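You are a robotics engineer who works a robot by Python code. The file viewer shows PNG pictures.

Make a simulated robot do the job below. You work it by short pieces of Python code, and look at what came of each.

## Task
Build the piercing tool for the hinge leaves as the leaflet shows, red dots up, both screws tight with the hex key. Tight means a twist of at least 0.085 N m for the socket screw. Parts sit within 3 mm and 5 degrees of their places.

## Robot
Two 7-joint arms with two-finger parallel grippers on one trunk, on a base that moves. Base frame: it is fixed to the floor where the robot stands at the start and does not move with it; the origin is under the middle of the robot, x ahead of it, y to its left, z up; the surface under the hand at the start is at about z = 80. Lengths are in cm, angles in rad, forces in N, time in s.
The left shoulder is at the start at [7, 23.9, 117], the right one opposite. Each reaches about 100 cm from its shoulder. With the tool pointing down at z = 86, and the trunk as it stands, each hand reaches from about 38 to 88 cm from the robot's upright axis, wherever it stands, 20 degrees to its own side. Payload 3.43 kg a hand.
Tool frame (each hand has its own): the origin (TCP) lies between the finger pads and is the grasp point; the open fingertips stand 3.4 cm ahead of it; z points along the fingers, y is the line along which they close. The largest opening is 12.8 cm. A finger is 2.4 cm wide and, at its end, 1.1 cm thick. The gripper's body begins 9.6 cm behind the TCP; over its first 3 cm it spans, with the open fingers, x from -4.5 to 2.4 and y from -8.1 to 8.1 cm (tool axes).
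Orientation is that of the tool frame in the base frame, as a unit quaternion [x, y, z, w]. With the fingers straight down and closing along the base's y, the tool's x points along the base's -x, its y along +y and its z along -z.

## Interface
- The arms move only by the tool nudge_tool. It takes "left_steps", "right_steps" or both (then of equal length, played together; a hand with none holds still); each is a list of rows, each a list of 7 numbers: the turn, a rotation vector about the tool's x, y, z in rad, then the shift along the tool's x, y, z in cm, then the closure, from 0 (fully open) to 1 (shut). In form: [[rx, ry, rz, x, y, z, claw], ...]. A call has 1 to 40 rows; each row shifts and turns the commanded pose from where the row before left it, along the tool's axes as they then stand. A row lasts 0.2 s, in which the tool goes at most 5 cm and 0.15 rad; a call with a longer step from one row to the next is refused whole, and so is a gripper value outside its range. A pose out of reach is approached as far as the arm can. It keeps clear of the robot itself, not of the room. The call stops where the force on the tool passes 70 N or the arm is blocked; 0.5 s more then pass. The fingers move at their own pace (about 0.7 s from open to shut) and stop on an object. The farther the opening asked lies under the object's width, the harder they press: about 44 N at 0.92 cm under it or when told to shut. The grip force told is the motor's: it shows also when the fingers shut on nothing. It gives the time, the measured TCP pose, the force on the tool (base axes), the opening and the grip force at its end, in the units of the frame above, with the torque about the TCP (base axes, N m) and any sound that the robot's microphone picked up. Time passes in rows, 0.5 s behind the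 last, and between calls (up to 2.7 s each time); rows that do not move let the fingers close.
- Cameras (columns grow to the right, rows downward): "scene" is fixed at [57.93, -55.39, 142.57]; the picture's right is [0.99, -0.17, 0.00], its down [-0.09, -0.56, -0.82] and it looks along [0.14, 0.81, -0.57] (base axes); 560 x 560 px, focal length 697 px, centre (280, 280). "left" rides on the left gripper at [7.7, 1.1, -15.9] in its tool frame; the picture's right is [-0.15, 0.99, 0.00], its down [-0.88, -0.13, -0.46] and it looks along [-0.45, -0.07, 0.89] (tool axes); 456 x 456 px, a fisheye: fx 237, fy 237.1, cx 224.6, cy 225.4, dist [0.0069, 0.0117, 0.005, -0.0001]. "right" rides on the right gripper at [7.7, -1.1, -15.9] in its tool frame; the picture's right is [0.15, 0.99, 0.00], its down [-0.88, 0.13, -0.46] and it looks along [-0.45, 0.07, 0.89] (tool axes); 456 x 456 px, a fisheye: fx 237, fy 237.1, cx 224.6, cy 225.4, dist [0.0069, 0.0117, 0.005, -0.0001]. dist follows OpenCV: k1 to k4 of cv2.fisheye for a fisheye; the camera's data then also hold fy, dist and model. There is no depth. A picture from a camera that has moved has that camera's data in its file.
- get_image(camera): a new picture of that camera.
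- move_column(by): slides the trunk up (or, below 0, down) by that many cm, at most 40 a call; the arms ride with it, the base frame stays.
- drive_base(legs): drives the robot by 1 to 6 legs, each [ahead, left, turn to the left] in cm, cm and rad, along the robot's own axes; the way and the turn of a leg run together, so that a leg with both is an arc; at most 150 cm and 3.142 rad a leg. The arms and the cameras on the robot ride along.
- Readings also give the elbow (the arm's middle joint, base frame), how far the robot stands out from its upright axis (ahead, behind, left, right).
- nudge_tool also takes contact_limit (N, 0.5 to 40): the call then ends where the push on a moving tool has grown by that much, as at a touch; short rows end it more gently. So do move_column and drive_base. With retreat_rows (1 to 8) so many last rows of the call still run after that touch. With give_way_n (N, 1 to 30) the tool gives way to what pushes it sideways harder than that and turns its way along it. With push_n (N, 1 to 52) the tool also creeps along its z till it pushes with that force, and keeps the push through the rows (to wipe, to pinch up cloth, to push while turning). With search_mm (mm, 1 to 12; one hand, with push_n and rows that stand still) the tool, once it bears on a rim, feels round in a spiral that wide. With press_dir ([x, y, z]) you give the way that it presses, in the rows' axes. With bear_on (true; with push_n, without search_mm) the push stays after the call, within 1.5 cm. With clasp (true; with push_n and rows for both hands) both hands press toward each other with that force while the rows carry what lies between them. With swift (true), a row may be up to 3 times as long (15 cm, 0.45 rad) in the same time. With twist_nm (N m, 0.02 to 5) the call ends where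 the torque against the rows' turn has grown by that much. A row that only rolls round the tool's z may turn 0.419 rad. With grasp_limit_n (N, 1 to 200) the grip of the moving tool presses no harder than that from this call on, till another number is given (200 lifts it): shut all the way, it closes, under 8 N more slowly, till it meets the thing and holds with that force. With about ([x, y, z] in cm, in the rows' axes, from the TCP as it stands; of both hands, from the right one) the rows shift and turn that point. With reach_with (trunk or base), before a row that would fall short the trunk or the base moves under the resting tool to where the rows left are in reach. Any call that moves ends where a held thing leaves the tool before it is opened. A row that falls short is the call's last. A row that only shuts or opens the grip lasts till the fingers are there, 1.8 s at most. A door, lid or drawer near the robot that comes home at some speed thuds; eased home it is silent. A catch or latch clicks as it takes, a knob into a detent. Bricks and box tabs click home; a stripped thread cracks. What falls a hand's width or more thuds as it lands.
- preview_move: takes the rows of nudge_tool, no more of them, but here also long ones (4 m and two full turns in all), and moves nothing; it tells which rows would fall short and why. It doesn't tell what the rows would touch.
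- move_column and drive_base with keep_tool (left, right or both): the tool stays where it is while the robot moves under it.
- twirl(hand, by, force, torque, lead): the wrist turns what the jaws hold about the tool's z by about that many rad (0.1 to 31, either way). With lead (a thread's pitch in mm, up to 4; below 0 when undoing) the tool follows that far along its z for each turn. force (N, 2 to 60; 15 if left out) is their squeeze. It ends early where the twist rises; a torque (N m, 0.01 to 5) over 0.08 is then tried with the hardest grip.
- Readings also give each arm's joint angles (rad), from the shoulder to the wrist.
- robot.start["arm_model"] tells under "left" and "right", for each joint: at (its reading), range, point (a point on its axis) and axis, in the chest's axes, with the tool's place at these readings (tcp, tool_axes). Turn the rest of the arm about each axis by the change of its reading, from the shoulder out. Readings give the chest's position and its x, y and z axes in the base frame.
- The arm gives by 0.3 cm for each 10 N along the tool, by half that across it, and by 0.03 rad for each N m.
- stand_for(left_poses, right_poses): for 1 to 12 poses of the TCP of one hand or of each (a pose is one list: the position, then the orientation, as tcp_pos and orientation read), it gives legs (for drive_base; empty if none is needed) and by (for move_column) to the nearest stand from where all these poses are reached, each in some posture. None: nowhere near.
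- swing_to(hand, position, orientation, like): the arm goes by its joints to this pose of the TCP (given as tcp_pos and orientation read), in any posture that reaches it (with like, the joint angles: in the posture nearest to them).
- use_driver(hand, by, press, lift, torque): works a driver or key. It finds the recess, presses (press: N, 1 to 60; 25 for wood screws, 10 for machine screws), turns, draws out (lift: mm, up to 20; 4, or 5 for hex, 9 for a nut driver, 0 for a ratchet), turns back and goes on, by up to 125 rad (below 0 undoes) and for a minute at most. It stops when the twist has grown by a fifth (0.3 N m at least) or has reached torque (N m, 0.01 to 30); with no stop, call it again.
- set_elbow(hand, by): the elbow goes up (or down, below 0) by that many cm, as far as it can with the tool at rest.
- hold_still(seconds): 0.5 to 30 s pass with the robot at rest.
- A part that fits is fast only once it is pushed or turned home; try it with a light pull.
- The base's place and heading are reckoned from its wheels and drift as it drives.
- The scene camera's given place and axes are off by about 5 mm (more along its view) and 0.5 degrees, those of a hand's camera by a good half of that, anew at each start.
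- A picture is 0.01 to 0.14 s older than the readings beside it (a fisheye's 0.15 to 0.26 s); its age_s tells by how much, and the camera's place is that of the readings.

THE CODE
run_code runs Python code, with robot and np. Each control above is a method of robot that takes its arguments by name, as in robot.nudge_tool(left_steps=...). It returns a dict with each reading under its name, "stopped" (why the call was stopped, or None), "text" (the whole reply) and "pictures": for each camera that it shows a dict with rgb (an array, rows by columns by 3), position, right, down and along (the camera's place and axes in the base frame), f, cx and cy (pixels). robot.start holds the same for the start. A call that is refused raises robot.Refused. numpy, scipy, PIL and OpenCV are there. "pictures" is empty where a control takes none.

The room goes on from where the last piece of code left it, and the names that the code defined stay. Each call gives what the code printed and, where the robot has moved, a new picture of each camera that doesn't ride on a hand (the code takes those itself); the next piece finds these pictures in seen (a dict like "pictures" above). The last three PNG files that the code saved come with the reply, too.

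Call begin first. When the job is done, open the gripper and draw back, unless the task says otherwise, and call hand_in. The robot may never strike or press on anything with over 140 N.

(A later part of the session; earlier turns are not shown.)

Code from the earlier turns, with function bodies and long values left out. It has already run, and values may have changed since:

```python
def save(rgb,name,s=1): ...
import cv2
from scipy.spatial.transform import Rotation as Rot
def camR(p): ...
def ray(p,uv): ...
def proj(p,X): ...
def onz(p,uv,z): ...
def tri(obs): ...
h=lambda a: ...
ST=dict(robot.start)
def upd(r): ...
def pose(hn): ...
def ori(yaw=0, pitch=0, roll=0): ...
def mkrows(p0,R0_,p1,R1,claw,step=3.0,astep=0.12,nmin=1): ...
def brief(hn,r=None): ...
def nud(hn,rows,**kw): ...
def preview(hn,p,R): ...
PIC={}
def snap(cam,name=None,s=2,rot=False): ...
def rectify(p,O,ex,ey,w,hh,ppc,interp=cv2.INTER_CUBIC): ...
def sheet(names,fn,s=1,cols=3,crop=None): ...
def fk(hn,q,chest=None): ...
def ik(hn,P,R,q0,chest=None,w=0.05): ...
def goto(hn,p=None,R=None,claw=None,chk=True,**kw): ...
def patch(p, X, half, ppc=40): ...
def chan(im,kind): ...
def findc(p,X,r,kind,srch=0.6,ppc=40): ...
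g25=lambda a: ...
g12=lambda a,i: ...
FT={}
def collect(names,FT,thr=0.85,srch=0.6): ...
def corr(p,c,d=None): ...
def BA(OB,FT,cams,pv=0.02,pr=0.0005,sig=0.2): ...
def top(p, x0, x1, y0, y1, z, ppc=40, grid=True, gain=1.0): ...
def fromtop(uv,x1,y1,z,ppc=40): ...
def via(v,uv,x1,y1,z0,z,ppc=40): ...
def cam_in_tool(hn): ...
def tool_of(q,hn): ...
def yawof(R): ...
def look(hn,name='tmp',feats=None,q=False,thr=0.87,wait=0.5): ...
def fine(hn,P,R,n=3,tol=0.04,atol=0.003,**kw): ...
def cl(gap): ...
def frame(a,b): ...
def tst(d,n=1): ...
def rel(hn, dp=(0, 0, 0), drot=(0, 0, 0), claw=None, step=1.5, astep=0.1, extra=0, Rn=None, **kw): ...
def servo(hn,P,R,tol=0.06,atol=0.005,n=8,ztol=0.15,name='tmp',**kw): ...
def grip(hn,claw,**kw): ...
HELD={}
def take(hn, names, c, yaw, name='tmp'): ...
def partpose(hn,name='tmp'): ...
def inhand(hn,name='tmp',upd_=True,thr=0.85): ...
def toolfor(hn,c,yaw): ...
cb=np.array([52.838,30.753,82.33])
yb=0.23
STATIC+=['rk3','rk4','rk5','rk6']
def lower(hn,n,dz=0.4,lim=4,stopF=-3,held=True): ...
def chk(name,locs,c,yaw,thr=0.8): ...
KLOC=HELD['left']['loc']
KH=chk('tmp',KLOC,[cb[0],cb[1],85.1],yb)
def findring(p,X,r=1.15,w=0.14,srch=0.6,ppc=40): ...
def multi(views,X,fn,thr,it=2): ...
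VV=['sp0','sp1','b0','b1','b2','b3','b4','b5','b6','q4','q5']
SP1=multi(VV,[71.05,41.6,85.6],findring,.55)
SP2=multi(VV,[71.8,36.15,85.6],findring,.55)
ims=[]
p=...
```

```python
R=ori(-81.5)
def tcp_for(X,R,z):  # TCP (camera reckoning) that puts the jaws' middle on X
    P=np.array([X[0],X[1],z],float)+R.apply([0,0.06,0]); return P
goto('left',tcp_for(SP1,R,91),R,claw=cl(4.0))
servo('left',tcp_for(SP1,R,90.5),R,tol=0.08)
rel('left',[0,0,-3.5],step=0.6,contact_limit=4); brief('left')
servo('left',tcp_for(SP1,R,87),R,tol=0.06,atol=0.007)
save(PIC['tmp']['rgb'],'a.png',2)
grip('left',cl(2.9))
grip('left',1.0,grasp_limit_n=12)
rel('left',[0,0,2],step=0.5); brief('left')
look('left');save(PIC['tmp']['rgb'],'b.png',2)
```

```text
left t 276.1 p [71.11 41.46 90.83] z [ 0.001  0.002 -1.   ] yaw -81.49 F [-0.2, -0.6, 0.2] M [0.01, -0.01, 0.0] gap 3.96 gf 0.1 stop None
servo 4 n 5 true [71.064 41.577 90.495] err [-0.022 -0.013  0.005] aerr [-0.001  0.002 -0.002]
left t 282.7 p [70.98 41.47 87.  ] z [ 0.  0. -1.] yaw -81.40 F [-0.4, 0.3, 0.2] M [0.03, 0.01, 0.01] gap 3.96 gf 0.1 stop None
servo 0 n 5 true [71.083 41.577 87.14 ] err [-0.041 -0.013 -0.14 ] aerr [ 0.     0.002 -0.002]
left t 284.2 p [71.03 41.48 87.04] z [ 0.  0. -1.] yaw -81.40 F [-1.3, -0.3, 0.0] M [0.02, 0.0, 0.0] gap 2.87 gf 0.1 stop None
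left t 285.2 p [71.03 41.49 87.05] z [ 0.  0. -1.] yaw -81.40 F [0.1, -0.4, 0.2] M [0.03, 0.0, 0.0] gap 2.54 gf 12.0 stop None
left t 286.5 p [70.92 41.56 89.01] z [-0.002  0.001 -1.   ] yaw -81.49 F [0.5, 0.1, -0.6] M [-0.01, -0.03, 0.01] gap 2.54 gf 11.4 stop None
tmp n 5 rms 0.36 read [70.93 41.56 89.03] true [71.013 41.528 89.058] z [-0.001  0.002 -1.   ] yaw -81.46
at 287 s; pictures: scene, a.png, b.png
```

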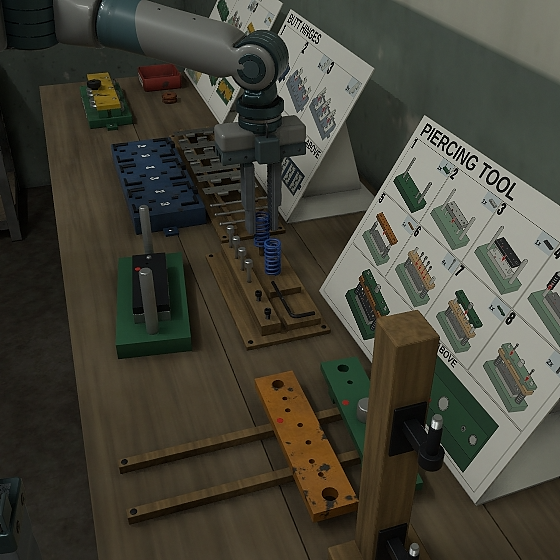

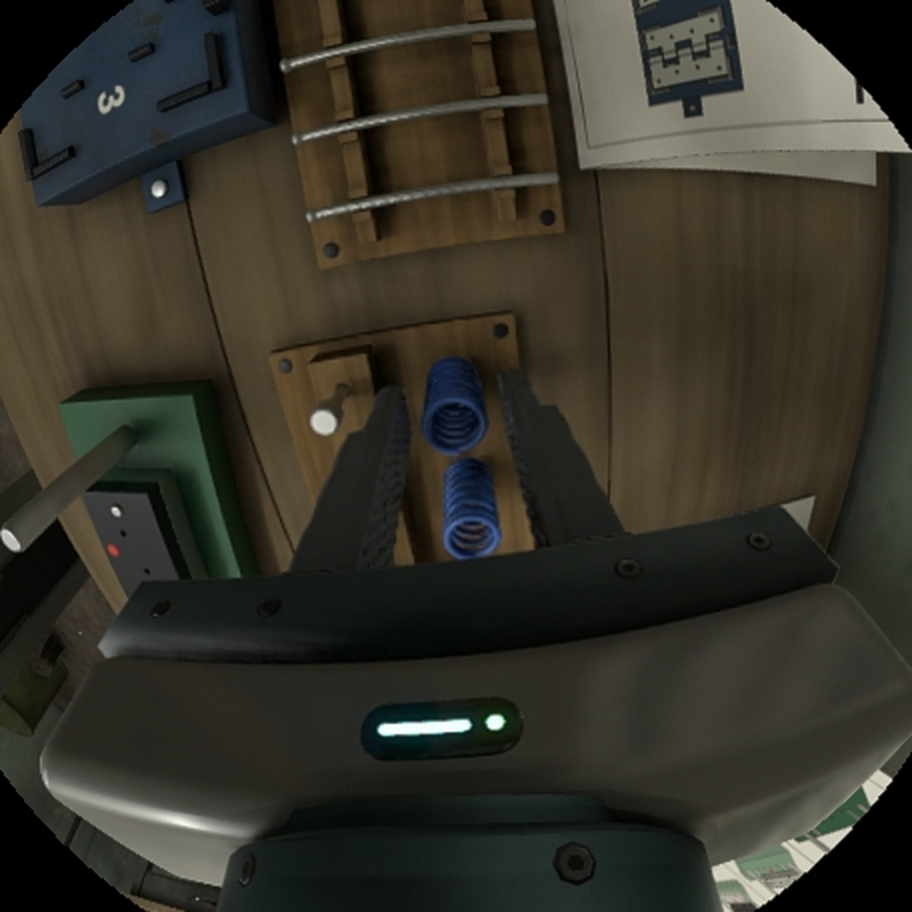

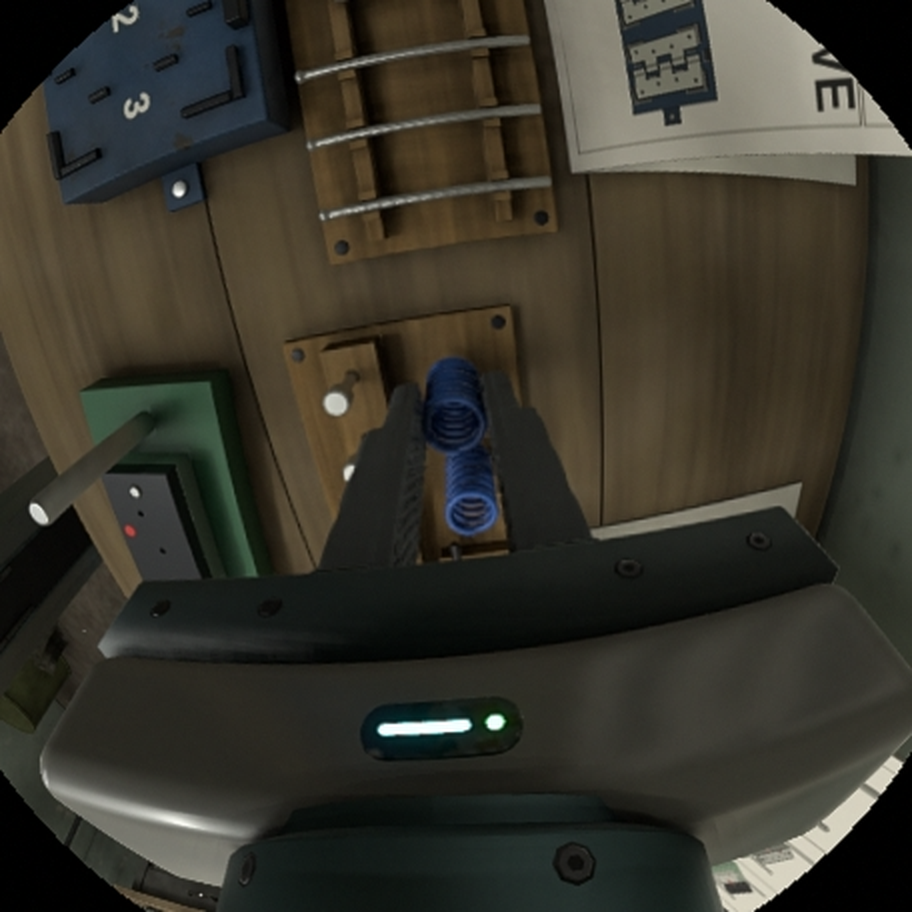

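```python
t,Rt=PIC['tmp']['true']; Y,sc=findring(PIC['tmp'],t+[0,0,-1.1]); print('ring in tool',Rt.inv().apply(Y-t),sc); ringt=Rt.inv().apply(Y-t)
FT['rk3'][0]=multi(VV+['tmp'],FT['rk3'][0],lambda p,X:findc(p,X,.33,'dark',.4),.85)
FT['rk6'][0]=multi(VV+['tmp'],FT['rk6'][0],lambda p,X:findc(p,X,.33,'dark',.4),.85)
for i in range(1,5): FT['K%d'%i]=[KH['k%d'%i].copy(),.22,'dark']
FT['Kr']=[KH['r2'].copy(),.4,'red']
Rb=Rot.from_euler('z',yb,degrees=True)
PLt=cb+Rb.apply([0,8.8,0]);PRt=cb+Rb.apply([0,-8.8,0])
rel('left',[0,0,11],step=2)
R=ori(-90)
P=np.array([PLt[0],PLt[1],99.4])-R.apply([ringt[0],ringt[1],0])
goto('left',P+[0,0,.5],R,step=2)
p=servo('left',P,R,tol=0.06,atol=0.005); print([o[1] for o in p['ob']])
save(PIC['tmp']['rgb'],'a.png',2)
```

```text
ring in tool [-0.005 -0.152  1.1  ] 0.37979692220687866
[73.301 44.161 80.695] [('sp0', 0.93, 0.2), ('sp1', 0.95, 0.2), ('b0', 0.96, 0.2), ('tmp', 0.92, 0.2)]
[75.352 49.688 80.53 ] [('sp0', 0.93, 0.1), ('sp1', 0.93, 0.1), ('b0', 0.96, 0.6), ('b2', 0.96, 0.5), ('q4', 0.96, 0.1), ('q5', 0.96, 0.3), ('tmp', 0.93, 0.4)]
left t 291.0 p [53.43 39.66 99.92] z [-0.003  0.    -1.   ] yaw -90.16 F [0.3, 0.1, -1.1] M [0.0, -0.01, -0.02] gap 2.54 gf 11.5 stop None
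servo 4 n 8 true [53.031 39.567 99.277] err [-0.004  0.023  0.123] aerr [-0.    -0.001  0.003]
['rk1', 'u1', 'u2', 'u3', 'u4', 'rk3', 'rk5', 'rk6']
at 296 s; pictures: scene, a.png
```

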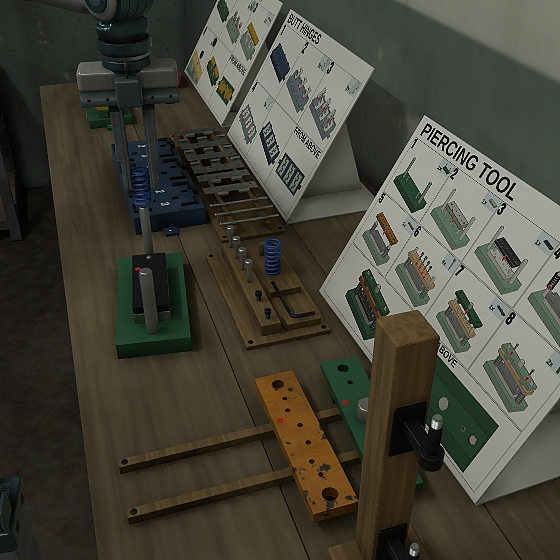

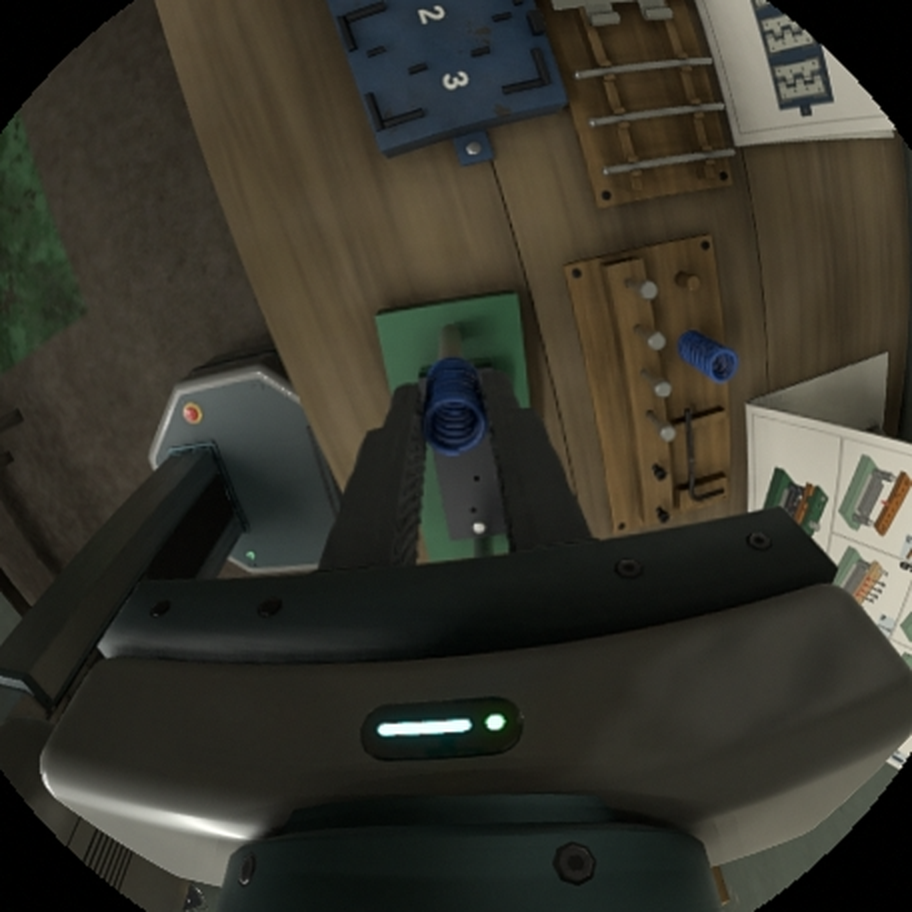

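```python
def slide(hn,ztar,xy=None,seg=2.0,lim=3,step=0.3,**kw):
    # go down in segments, steering x,y by the camera
    while True:
        p=look(hn,q=True,**kw); t=p['true'][0]
        print('at',t,'F',ST[hn+'_wrist_force'],'M',ST[hn+'_moment'],'gap',ST[hn+'_finger_gap'])
        dz=max(ztar-t[2],-seg)
        if dz>-0.08: return True
        e=np.zeros(2) if xy is None else np.clip((np.array(xy)[:2]-t[:2])*0.7,-.1,.1)
        r=rel(hn,[e[0],e[1],dz],step=step,contact_limit=lim)
        if r['stopped']:
            p=look(hn,q=True,**kw); print('STOP at',p['true'][0],'F',ST[hn+'_wrist_force'],r['stopped'][:60]); return False
P=tcp_for(PLt,R,99.3)
servo('left',P,R,tol=0.07)
slide('left',88.6,P)
save(PIC['tmp']['rgb'],'a.png',2)
```

```text
servo 1 n 8 true [52.974 39.573 99.281] err [-0.039  0.012  0.019] aerr [-0.002 -0.002  0.003]
at [52.969 39.577 99.291] F [1.2, 0.3, -0.6] M [-0.01, 0.01, -0.01] gap 2.54
at [52.798 39.543 97.36 ] F [-0.7, 0.4, 0.1] M [-0.04, 0.01, 0.01] gap 2.54
at [52.833 39.585 95.312] F [-0.3, 0.4, -0.9] M [-0.01, 0.02, 0.01] gap 2.54
at [52.952 39.604 93.159] F [-0.5, -0.3, -0.3] M [0.0, 0.01, -0.02] gap 2.54
at [52.924 39.507 91.145] F [-0.2, -0.6, 0.2] M [0.01, -0.03, 0.02] gap 2.54
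at [52.964 39.654 89.046] F [0.7, 0.1, -0.9] M [0.01, -0.02, 0.03] gap 2.54
at [52.949 39.694 88.789] F [-0.1, 0.3, 0.4] M [0.03, -0.02, -0.01] gap 2.54
STOP at [52.99  39.651 88.82 ] F [0.4, 0.3, 0.2] stopped in row 1 (left hand): the force on the tool changed
at 313 s; pictures: scene, a.png
```

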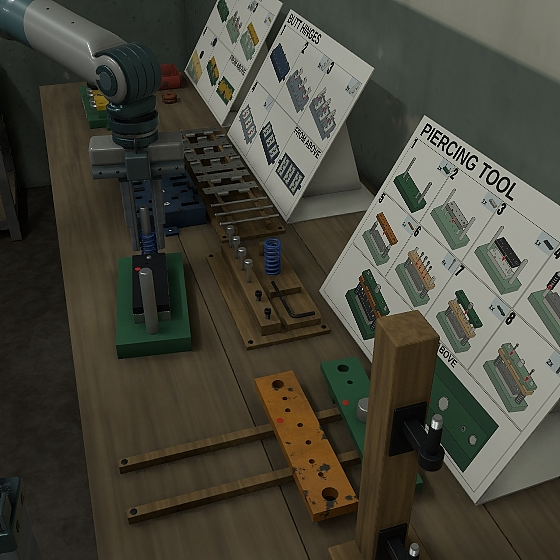

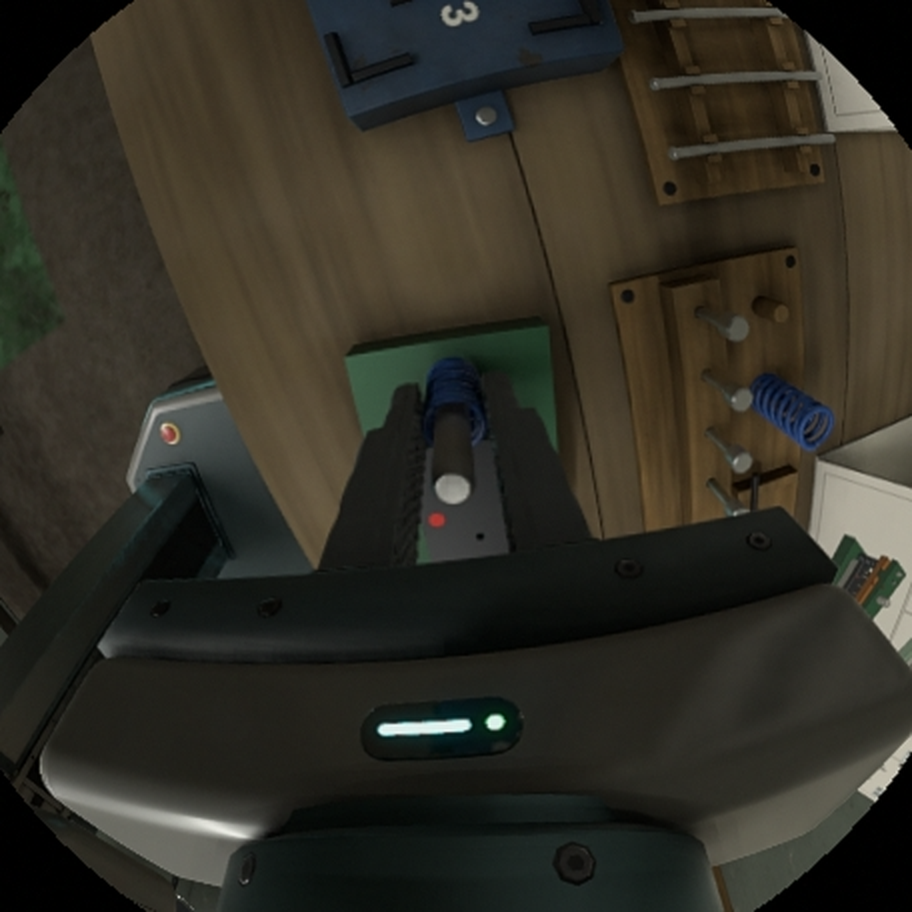

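```python
grip('left',cl(4.0))
rel('left',[0,0,9],step=1,contact_limit=5); brief('left')
R=ori(-81.5)
goto('left',tcp_for(SP2,R,98),R)
goto('left',tcp_for(SP2,R,91),R)
servo('left',tcp_for(SP2,R,90.5),R,tol=0.08)
r=rel('left',[0,0,-3.5],step=0.6,contact_limit=4); brief('left'); assert not r['stopped']
servo('left',tcp_for(SP2,R,87.1),R,tol=0.06,atol=0.007)
grip('left',cl(2.9))
grip('left',1.0,grasp_limit_n=12)
rel('left',[0,0,2.5],step=0.5); brief('left')
rel('left',[0,0,10.5],step=2)
R=ori(-90); P=tcp_for(PRt,R,99.4)
goto('left',P+[0,0,.6],R,step=2)
p=servo('left',P,R,tol=0.06,atol=0.005); print([o[1] for o in p['ob']])
save(PIC['tmp']['rgb'],'a.png',2)
```

```text
left t 313.5 p [52.88 39.6  88.66] z [ 0.004 -0.004 -1.   ] yaw -90.16 F [0.3, -0.8, 0.1] M [0.01, -0.03, 0.02] gap 3.97 gf 0.1 stop None
left t 317.7 p [52.88 39.64 97.9 ] z [ 0.004 -0.004 -1.   ] yaw -90.16 F [-0.5, 0.3, 0.1] M [-0.03, -0.01, -0.03] gap 3.97 gf 0.1 stop None
left t 319.7 p [71.65 35.86 97.8 ] z [-0.003  0.003 -1.   ] yaw -81.65 F [0.1, -0.9, -0.7] M [0.02, 0.01, -0.01] gap 3.97 gf 0.1 stop None
left t 320.9 p [72.15 36.32 90.85] z [-0.     0.006 -1.   ] yaw -81.24 F [-0.7, -0.3, 0.3] M [-0.02, -0.01, 0.01] gap 3.97 gf 0.2 stop None
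servo 7 n 6 true [71.885 36.164 90.582] err [-0.024 -0.034 -0.082] aerr [ 0.003  0.001 -0.004]
left t 331.7 p [71.62 36.02 87.03] z [-0.003 -0.    -1.   ] yaw -81.33 F [0.2, 0.0, 0.8] M [0.02, 0.02, 0.02] gap 3.97 gf 0.0 stop None
servo 1 n 5 true [71.834 36.155 87.129] err [ 0.027 -0.026 -0.029] aerr [ 0.001  0.001 -0.004]
left t 335.1 p [71.73 36.16 87.15] z [-0.002  0.001 -1.   ] yaw -81.40 F [-0.3, -0.3, -0.1] M [0.0, -0.02, 0.02] gap 2.9 gf 0.1 stop None
left t 336.1 p [71.74 36.15 87.15] z [-0.002  0.001 -1.   ] yaw -81.40 F [-0.2, 1.2, 0.6] M [-0.01, 0.02, -0.01] gap 2.58 gf 10.1 stop None
left t 337.6 p [71.87 36.17 89.45] z [-0.002  0.001 -1.   ] yaw -81.40 F [0.5, -0.4, -0.5] M [0.04, -0.02, -0.01] gap 2.58 gf 10.8 stop None
left t 342.3 p [53.37 21.96 99.85] z [ 0.001  0.001 -1.   ] yaw -90.32 F [0.2, -0.5, -0.3] M [-0.01, -0.02, 0.03] gap 2.58 gf 10.5 stop None
servo 4 n 7 true [52.954 22.006 99.388] err [ 0.052 -0.021  0.012] aerr [-0.001  0.001  0.004]
['rk1', 'rk2', 'oL', 'u1', 'u2', 'u3', 'u4']
at 347 s; pictures: scene, a.png
```

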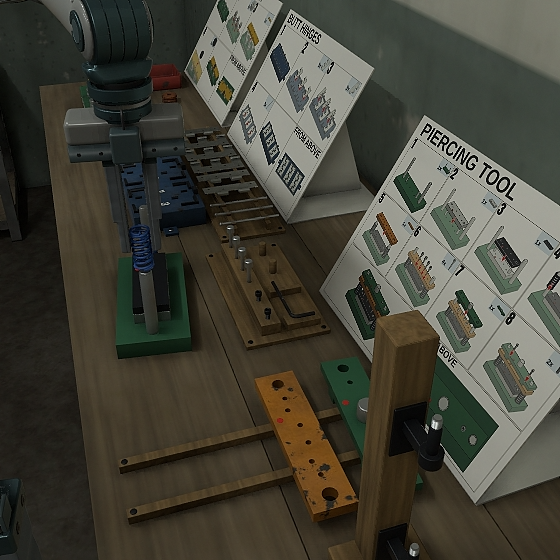

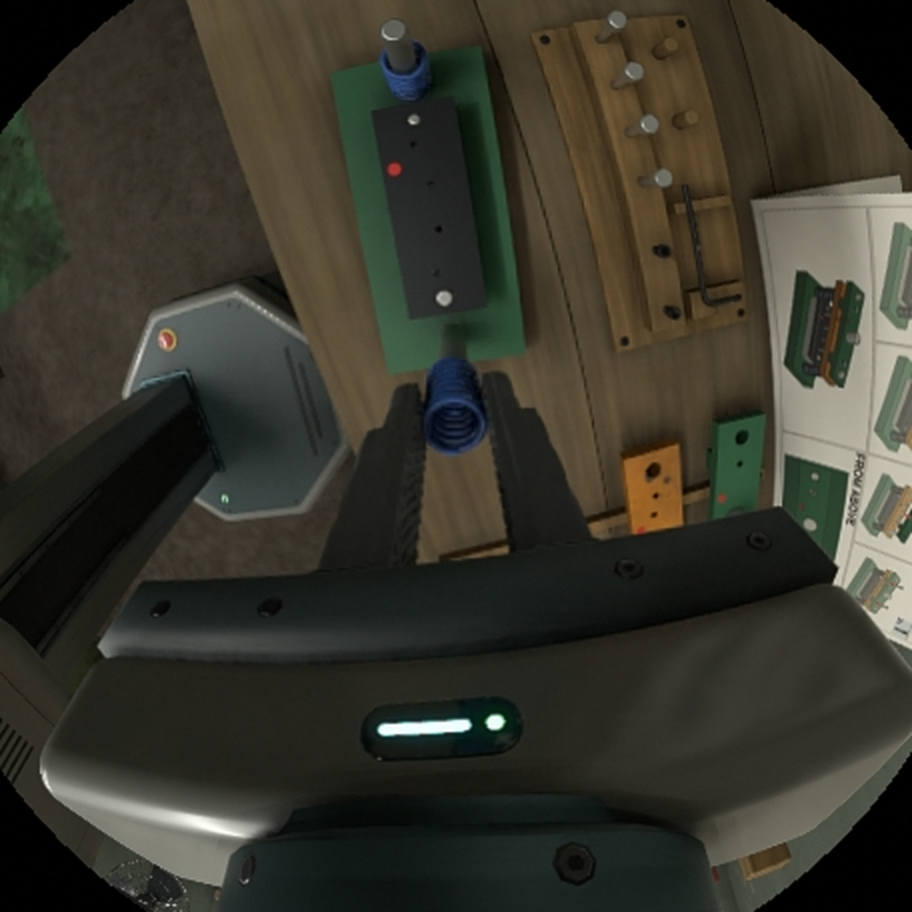

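```python
STATIC+=['Kr']
slide('left',88.6,P)
save(PIC['tmp']['rgb'],'a.png',2)
if PIC['tmp']['true'][0][2]<89.1:
    grip('left',cl(4.0))
    rel('left',[0,0,9],step=1,contact_limit=5); brief('left')
    goto('left',[53,28,98.5],ori(-90)); look('left','c0'); save(PIC['c0']['rgb'],'b.png',2)
```

```text
at [52.955 22.029 99.389] F [0.4, 0.8, -1.1] M [0.02, 0.01, -0.01] gap 2.58
at [52.934 22.027 97.413] F [-0.3, 0.2, -0.8] M [-0.02, 0.02, 0.0] gap 2.58
at [52.99  21.971 95.307] F [0.4, 0.2, -0.4] M [0.0, 0.0, -0.03] gap 2.58
at [53.004 22.087 93.407] F [-1.2, -2.1, 0.2] M [-0.01, 0.08, 0.03] gap 2.58
at [52.973 22.036 91.203] F [0.2, 0.5, -0.3] M [-0.02, -0.03, 0.01] gap 2.58
at [53.017 21.908 89.213] F [-1.1, 0.5, 0.2] M [-0.01, -0.03, -0.01] gap 2.58
STOP at [53.063 22.    88.79 ] F [-0.2, -0.4, 0.3] stopped in row 3 (left hand): the force on the tool changed 
left t 362.4 p [52.92 21.88 88.83] z [ 0.  0. -1.] yaw -90.16 F [-0.8, 0.5, 0.4] M [-0.03, 0.0, -0.02] gap 3.97 gf 0.0 stop None
left t 366.5 p [52.89 21.85 97.85] z [ 0.  0. -1.] yaw -90.32 F [0.1, 0.0, -0.7] M [-0.02, 0.01, -0.01] gap 3.97 gf 0.1 stop None
left t 367.5 p [53.1  28.05 98.43] z [ 0.    -0.003 -1.   ] yaw -89.84 F [-0.2, -0.2, -0.1] M [0.02, 0.03, -0.01] gap 3.97 gf 0.1 stop None
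c0 n 9 rms 0.12 read [53.11 28.04 98.43] true [53.104 28.041 98.541] z [-0.001  0.002 -1.   ] yaw -89.82
at 368 s; pictures: scene, a.png, b.png
```

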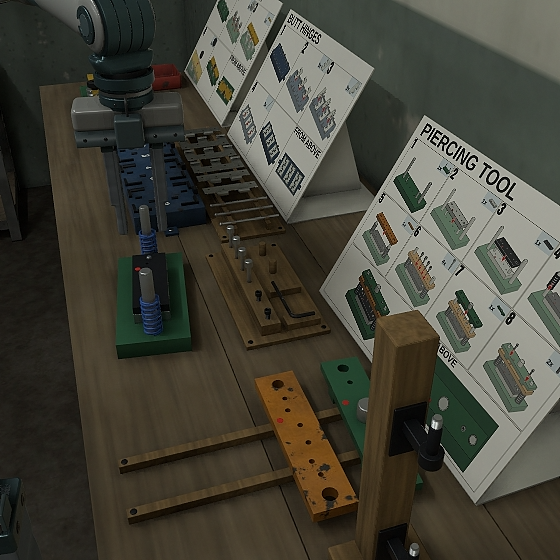

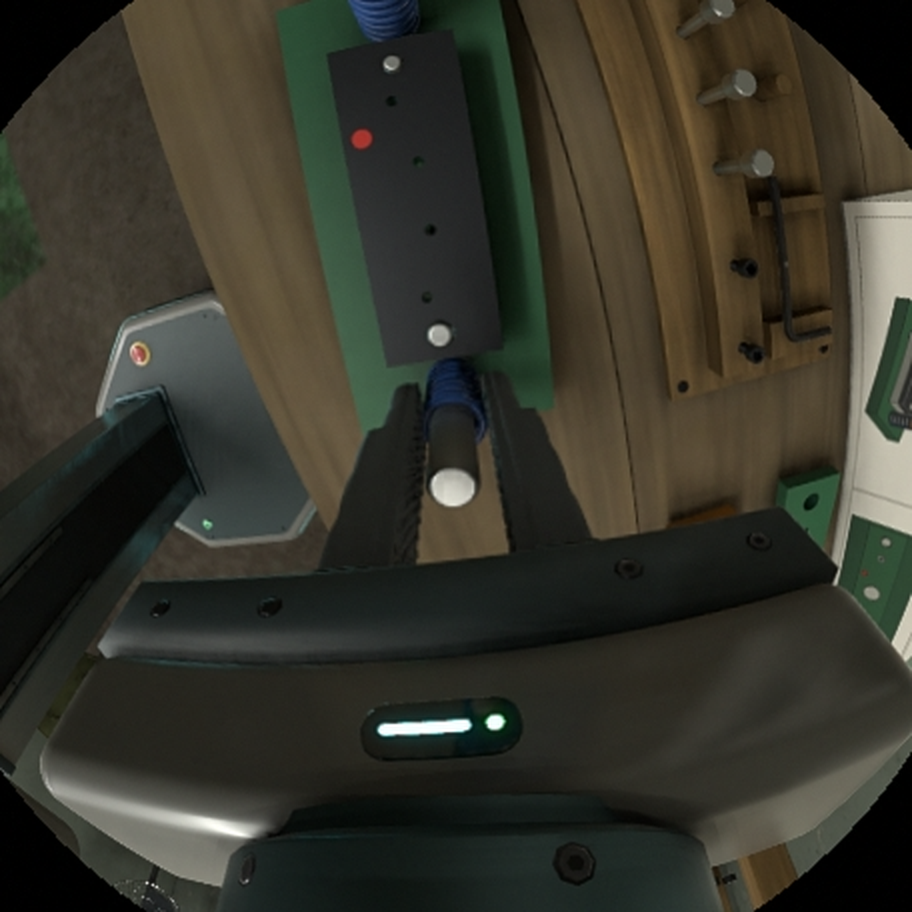

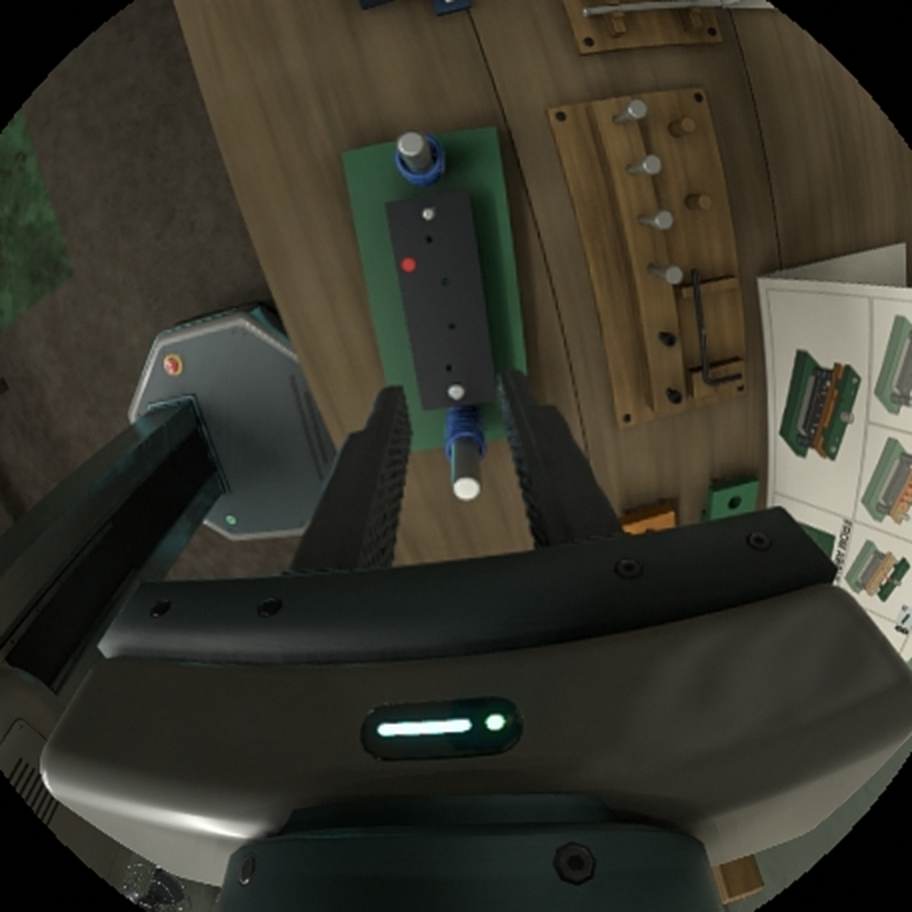

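```python
for n in ['PL','PR','Kr','K1','K2','K3','K4']:
    Y,sc=findc(PIC['c0'],FT[n][0],FT[n][1],FT[n][2],.4); print(n,(Y-FT[n][0])[:2],round(sc,2))
co=np.mean([FT['o%d'%i][0] for i in range(1,5)],0); yo=frame('oL','oR')[1]; print(co,yo,frame('o1','o4'))
R=ori(yo-90)
goto('left',[64,10,99],ori(-85),claw=cl(6.8))
goto('left',tcp_for(co,R,96),R)
goto('left',tcp_for(co,R,87.5),R)
servo('left',tcp_for(co,R,86.8),R,atol=0.004)
r=rel('left',[0,0,-2.1],step=0.6,contact_limit=6); brief('left'); assert not r['stopped']
servo('left',tcp_for(co,R,84.65),R,atol=0.005,ztol=0.08)
save(PIC['tmp']['rgb'],'a.png',2)
take('left',['oL','oR','osL','o1','o2','o3','o4','r3'],co,yo)
grip('left',cl(5.25),grasp_limit_n=200); grip('left',1.0)
rel('left',[0,0,1.5],step=0.5); brief('left')
rel('left',[0,0,4],step=1); 
look('left'); inhand('left')
save(PIC['tmp']['rgb'],'b.png',2)
```

```text
PL [-0.01   0.003] 0.9
PR [-0.002 -0.008] 0.97
Kr [-0.001 -0.046] 0.98
K1 [0.079 0.022] 0.96
K2 [ 0.032 -0.009] 0.94
K3 [ 0.008 -0.101] 0.97
K4 [-0.009 -0.089] 0.96
[69.368 -0.165 82.47 ] 8.481163595554749 (array([69.069, -0.21 , 82.467]), np.float64(8.52152504760309))
left t 370.2 p [63.82  9.81 98.94] z [ 0.003  0.    -1.   ] yaw -85.22 F [0.3, 1.1, 0.5] M [-0.01, -0.02, 0.04] gap 6.76 gf 0.0 stop None
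left t 371.6 p [69.6   0.11 96.  ] z [-0.006 -0.    -1.   ] yaw -81.56 F [0.0, -0.6, 1.1] M [0.02, -0.01, -0.03] gap 6.76 gf 0.1 stop None
left t 372.8 p [69.33 -0.53 87.73] z [ 0.007 -0.001 -1.   ] yaw -81.49 F [0.0, 0.0, 0.2] M [-0.01, 0.01, -0.01] gap 6.76 gf 0.0 stop None
servo 2 n 10 true [69.418 -0.118 86.694] err [ 0.009 -0.038  0.106] aerr [ 0.001  0.004 -0.001]
left t 377.3 p [69.43 -0.19 84.55] z [ 0.003  0.    -1.   ] yaw -81.49 F [-0.4, -0.3, 0.0] M [0.0, 0.0, 0.01] gap 6.76 gf 0.1 stop None
servo 2 n 10 true [69.446 -0.157 84.671] err [-0.019  0.001 -0.021] aerr [ 0.001  0.004 -0.001]
left t 380.5 p [69.48 -0.12 84.57] z [ 0.003  0.    -1.   ] yaw -81.49 F [0.3, 0.0, 0.2] M [0.02, -0.01, 0.0] gap 5.28 gf 0.1 stop None
left t 381.5 p [69.47 -0.14 84.57] z [-0.     0.003 -1.   ] yaw -81.49 F [0.0, -1.1, -0.6] M [-0.1, 0.18, 0.11] gap 5.01 gf 44.1 stop None
left t 382.9 p [69.5  -0.22 86.01] z [-0.003  0.003 -1.   ] yaw -81.56 F [-0.2, -0.6, -11.5] M [-0.02, 0.01, -0.01] gap 5.01 gf 43.7 stop None
tmp n 4 rms 0.04 read [69.42 -0.21 90.2 ] true [69.427 -0.166 90.299] z [-0.001  0.003 -1.   ] yaw -81.54
inhand n ['osL', 'o1', 'o2', 'o3', 'o4', 'r3'] rms 0.19 shift [ 0.038 -0.051 -0.059] [ 0.172 -0.045  0.07 ] in tool [-0.05  -0.056  2.26 ] part [69.375 -0.216 88.04 ] [0.434 0.205 8.47 ]
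at 385 s; pictures: scene, a.png, b.png
```

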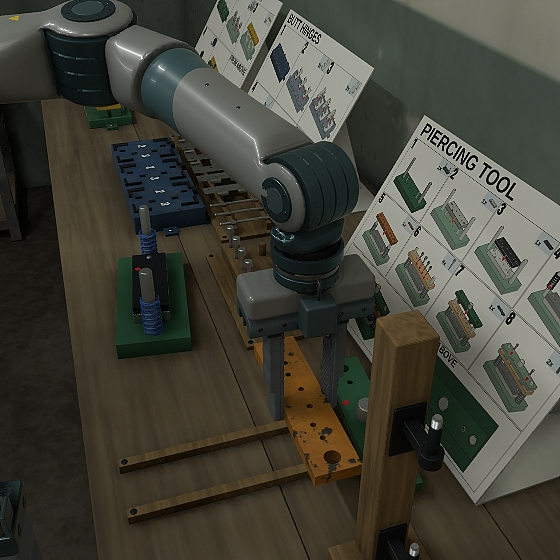

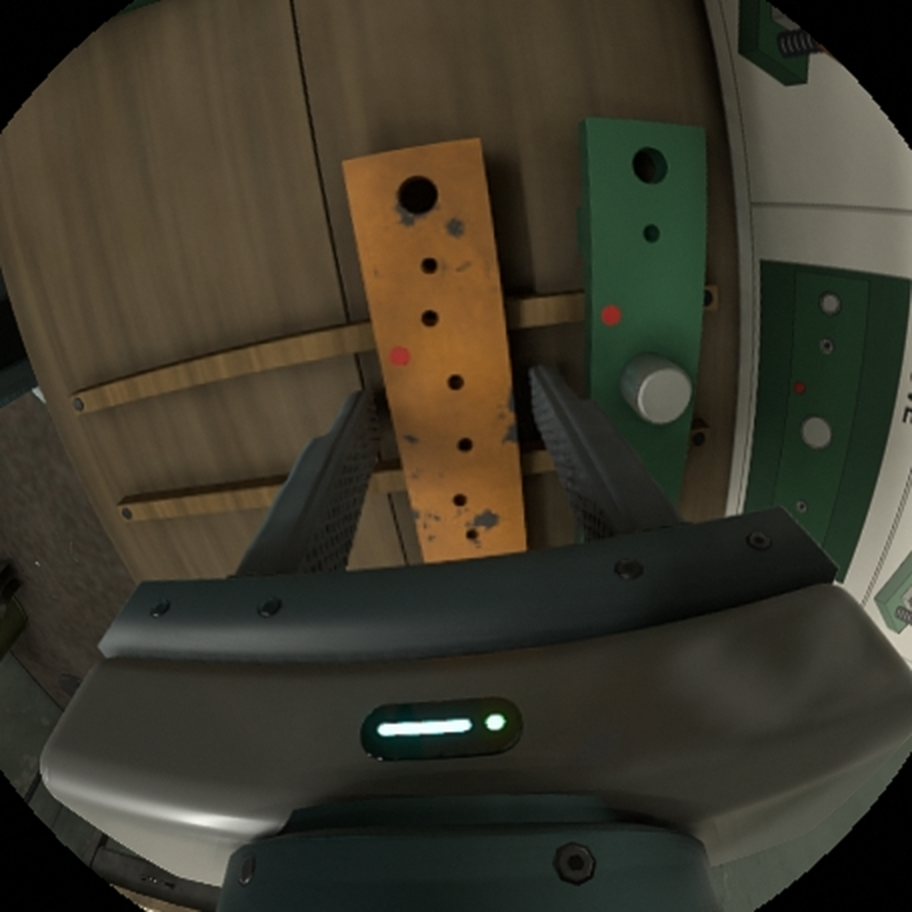

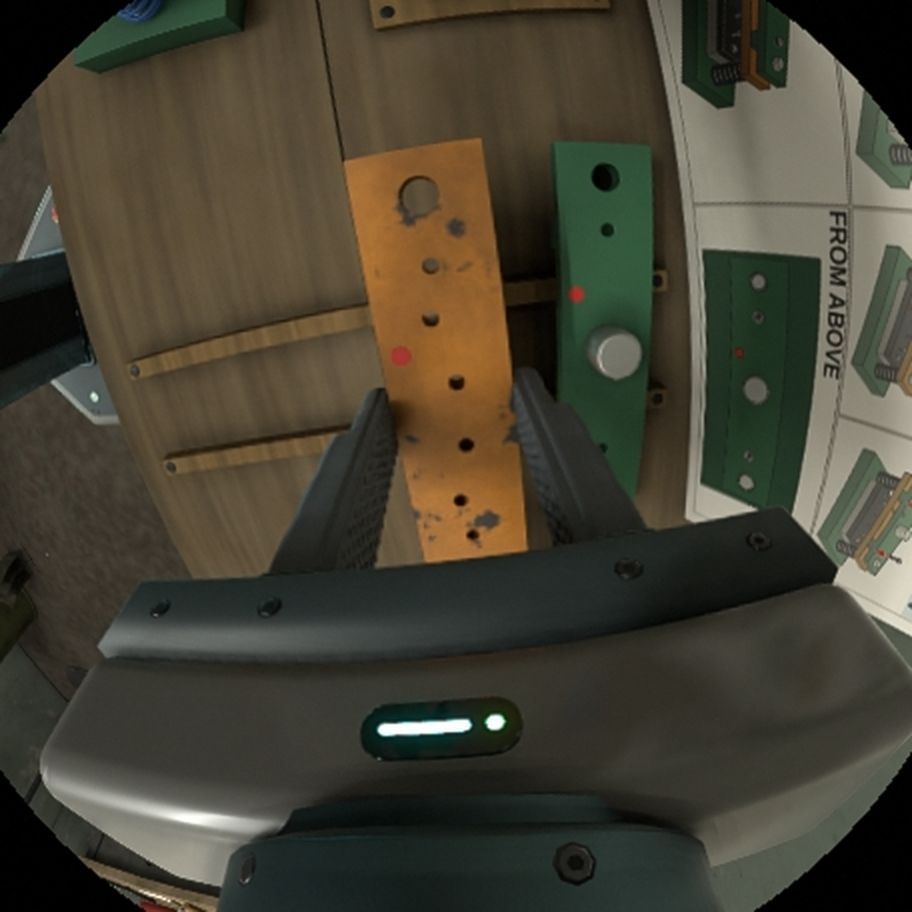

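```python
P,R=toolfor('left',[cb[0],cb[1],96.5],yb)
rel('left',[0,0,8.6],step=1.5)
goto('left',P,R,step=2)
servo('left',P,R,tol=0.12,atol=0.005); inhand('left')
P,R=toolfor('left',[cb[0],cb[1],92.2+1.45+0.45],yb)
r=rel('left',P-PIC['tmp']['true'][0],step=0.5,contact_limit=4); brief('left')
p=servo('left',P,R,atol=0.0035,tol=0.04,n=10); inhand('left'); print([o[1] for o in p['ob']])
save(PIC['tmp']['rgb'],'a.png',2)
def zoom(p,X,w=30,s=10):
    uv=proj(p,X); M=np.array([[s,0,w*s-uv[0]*s],[0,s,w*s-uv[1]*s]],float)
    return cv2.warpAffine(p['rgb'],M,(2*w*s,2*w*s),flags=cv2.INTER_CUBIC)
sc_=look('scene','sc',wait=0)
sheet([zoom(p,[PLt[0],PLt[1],93]),zoom(sc_,[PRt[0],PRt[1],92.5])],'b.png',1,2)
```

```text
left t 391.5 p [52.95 30.76 98.78] z [ 0.006 -0.014 -1.   ] yaw -89.51 F [0.7, -0.2, -10.4] M [0.02, 0.02, -0.01] gap 5.01 gf 43.8 stop None
servo 3 n 9 true [52.96  30.853 98.711] err [ 0.001 -0.008  0.048] aerr [0.001 0.002 0.003]
inhand n ['oL', 'osL', 'o1', 'o2', 'o3', 'o4', 'r3'] rms 0.20 shift [0.009 0.035 0.072] [ 0.209 -0.063 -0.085] in tool [-0.015 -0.047  2.188] part [52.922 30.825 96.523] [ 0.136 -0.165 -0.041]
left t 397.0 p [52.9  30.82 96.25] z [ 0.    -0.006 -1.   ] yaw -90.00 F [0.7, -0.3, -11.8] M [-0.04, 0.03, 0.02] gap 5.01 gf 44.0 stop None
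servo 10 n 9 true [52.92  30.752 96.288] err [ 0.034  0.066 -0.   ] aerr [0.003 0.001 0.005]
inhand n ['oL', 'osL', 'o1', 'o2', 'o3', 'o4', 'r3'] rms 0.28 shift [0.002 0.004 0.007] [ 0.061 -0.056 -0.023] in tool [-0.012 -0.044  2.18 ] part [52.88  30.717 94.107] [-0.092 -0.116 -0.075]
['rk1', 'rk2', 'u1', 'u2', 'u3', 'u4', 'rk3', 'rk5', 'rk6']
at 407 s; pictures: scene, a.png, b.png
```

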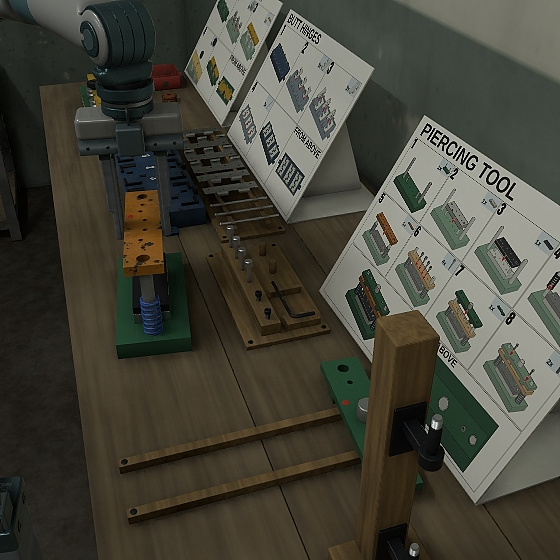

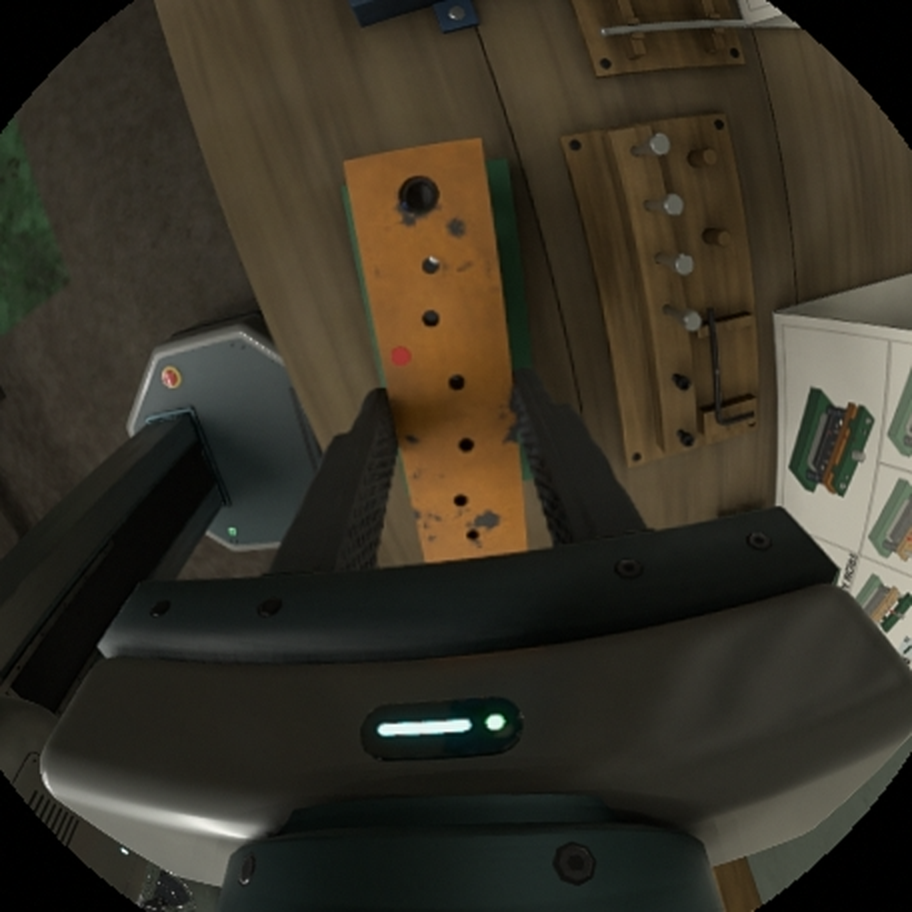

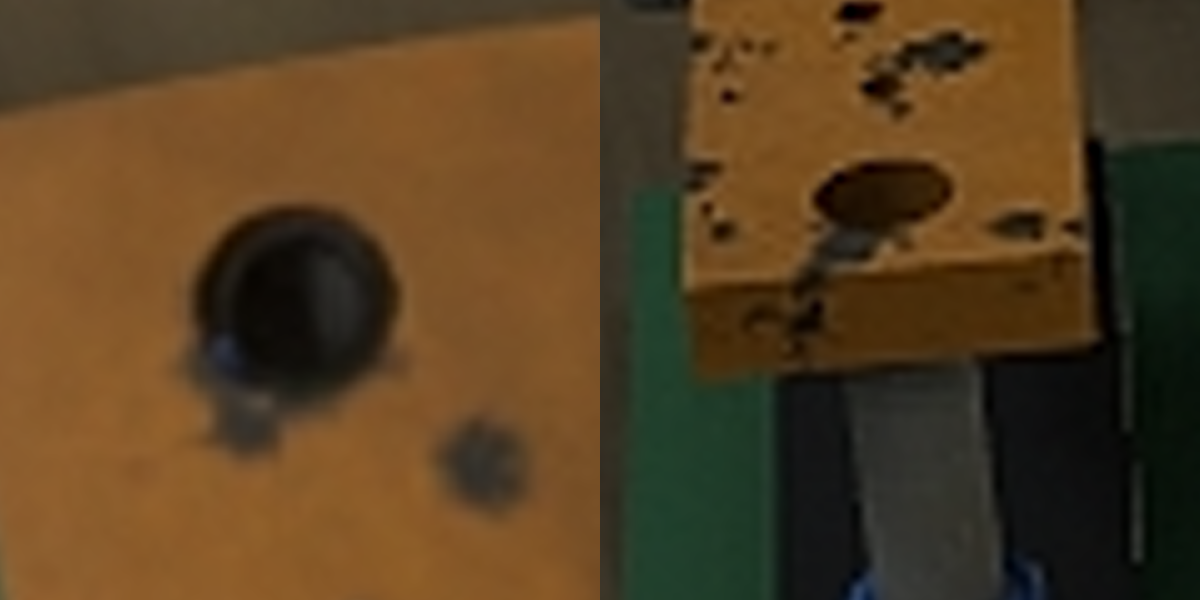

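```python
P,R=toolfor('left',[cb[0],cb[1],92.2+1.45+0.3],yb)
p=servo('left',P,R,atol=0.004,tol=0.05,n=6)
lower('left',4,dz=0.35,stopF=-7)
save(PIC['tmp']['rgb'],'a.png',2)
```

```text
servo 1 n 9 true [52.989 30.829 96.068] err [-0.035 -0.013  0.063] aerr [ 0.001  0.    -0.003]
true [52.937 30.856 95.852] part [52.894 30.821 93.671] F [-0.2, 0.2, -10.9] M [-0.01, -0.04, 0.0] None
true [52.971 30.816 95.474] part [52.925 30.778 93.293] F [-0.7, 0.9, -9.5] M [-0.07, 0.05, -0.06] None
true [52.971 30.855 95.15 ] part [52.923 30.821 92.97 ] F [-1.0, 0.3, -11.3] M [0.01, 0.03, -0.08] None
true [52.991 30.855 94.872] part [52.945 30.819 92.691] F [-1.2, -1.3, -10.2] M [-0.01, 0.02, -0.09] None
at 416 s; pictures: scene, a.png
```

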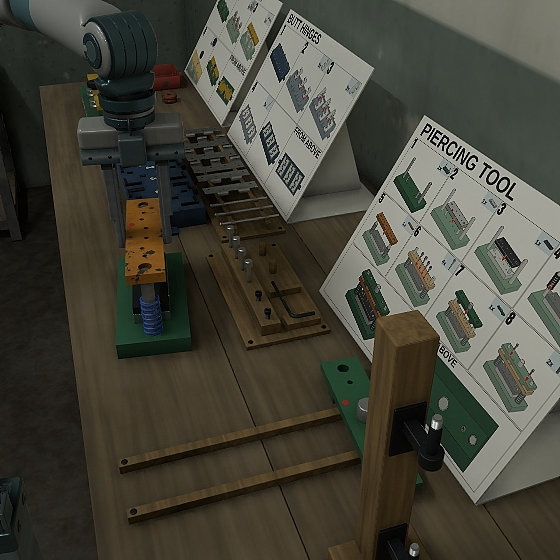

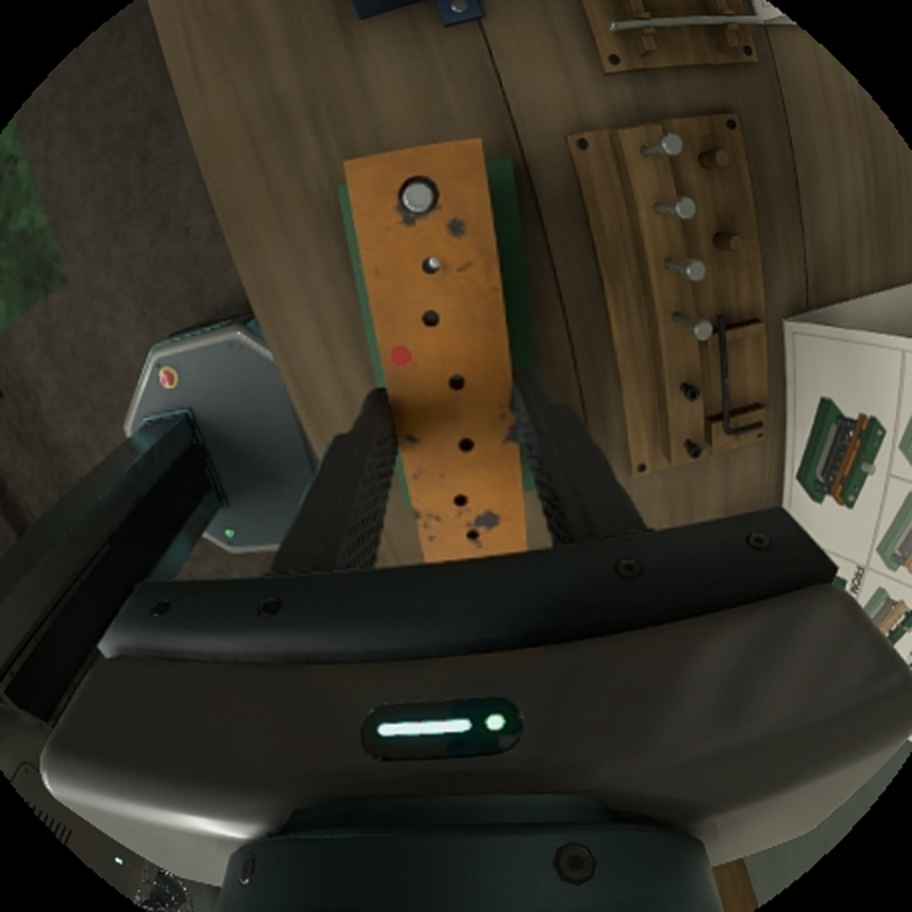

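```python
rel('left',[-0.03,-0.02,0])
lower('left',4,dz=0.7,stopF=-6,lim=5)
lower('left',6,dz=0.3,stopF=-2,lim=8)
save(PIC['tmp']['rgb'],'a.png',2)
```

```text
true [52.987 30.828 94.262] part [52.935 30.793 92.082] F [-3.6, -0.3, -10.4] M [-0.04, 0.08, -0.08] None
true [52.975 30.797 93.465] part [52.928 30.762 91.284] F [0.6, 0.0, -11.8] M [-0.02, 0.0, -0.04] None
true [52.983 30.807 92.786] part [52.937 30.773 90.606] F [-0.4, 1.1, -9.5] M [0.03, -0.01, -0.06] None
true [52.922 30.852 92.13 ] part [52.877 30.818 89.95 ] F [0.7, -0.9, -10.0] M [-0.02, -0.02, -0.06] None
true [52.936 30.788 91.647] part [52.892 30.76  89.467] F [0.1, 0.8, -10.4] M [0.09, 0.02, 0.01] None
true [52.953 30.789 91.496] part [52.905 30.761 89.315] F [0.5, 2.1, -11.6] M [0.04, 0.03, 0.0] None
true [52.915 30.75  91.367] part [52.873 30.744 89.186] F [1.2, -0.1, -7.3] M [0.4, -0.09, -0.12] None
true [52.927 30.802 91.355] part [52.882 30.794 89.174] F [0.5, 0.4, -10.2] M [0.06, -0.01, -0.01] stopped in row 4 (left hand): the force on the tool changed by as much as was asked; the commanded pose now lies on the row's line, as far along as the tool got
at 432 s; pictures: scene, a.png
```

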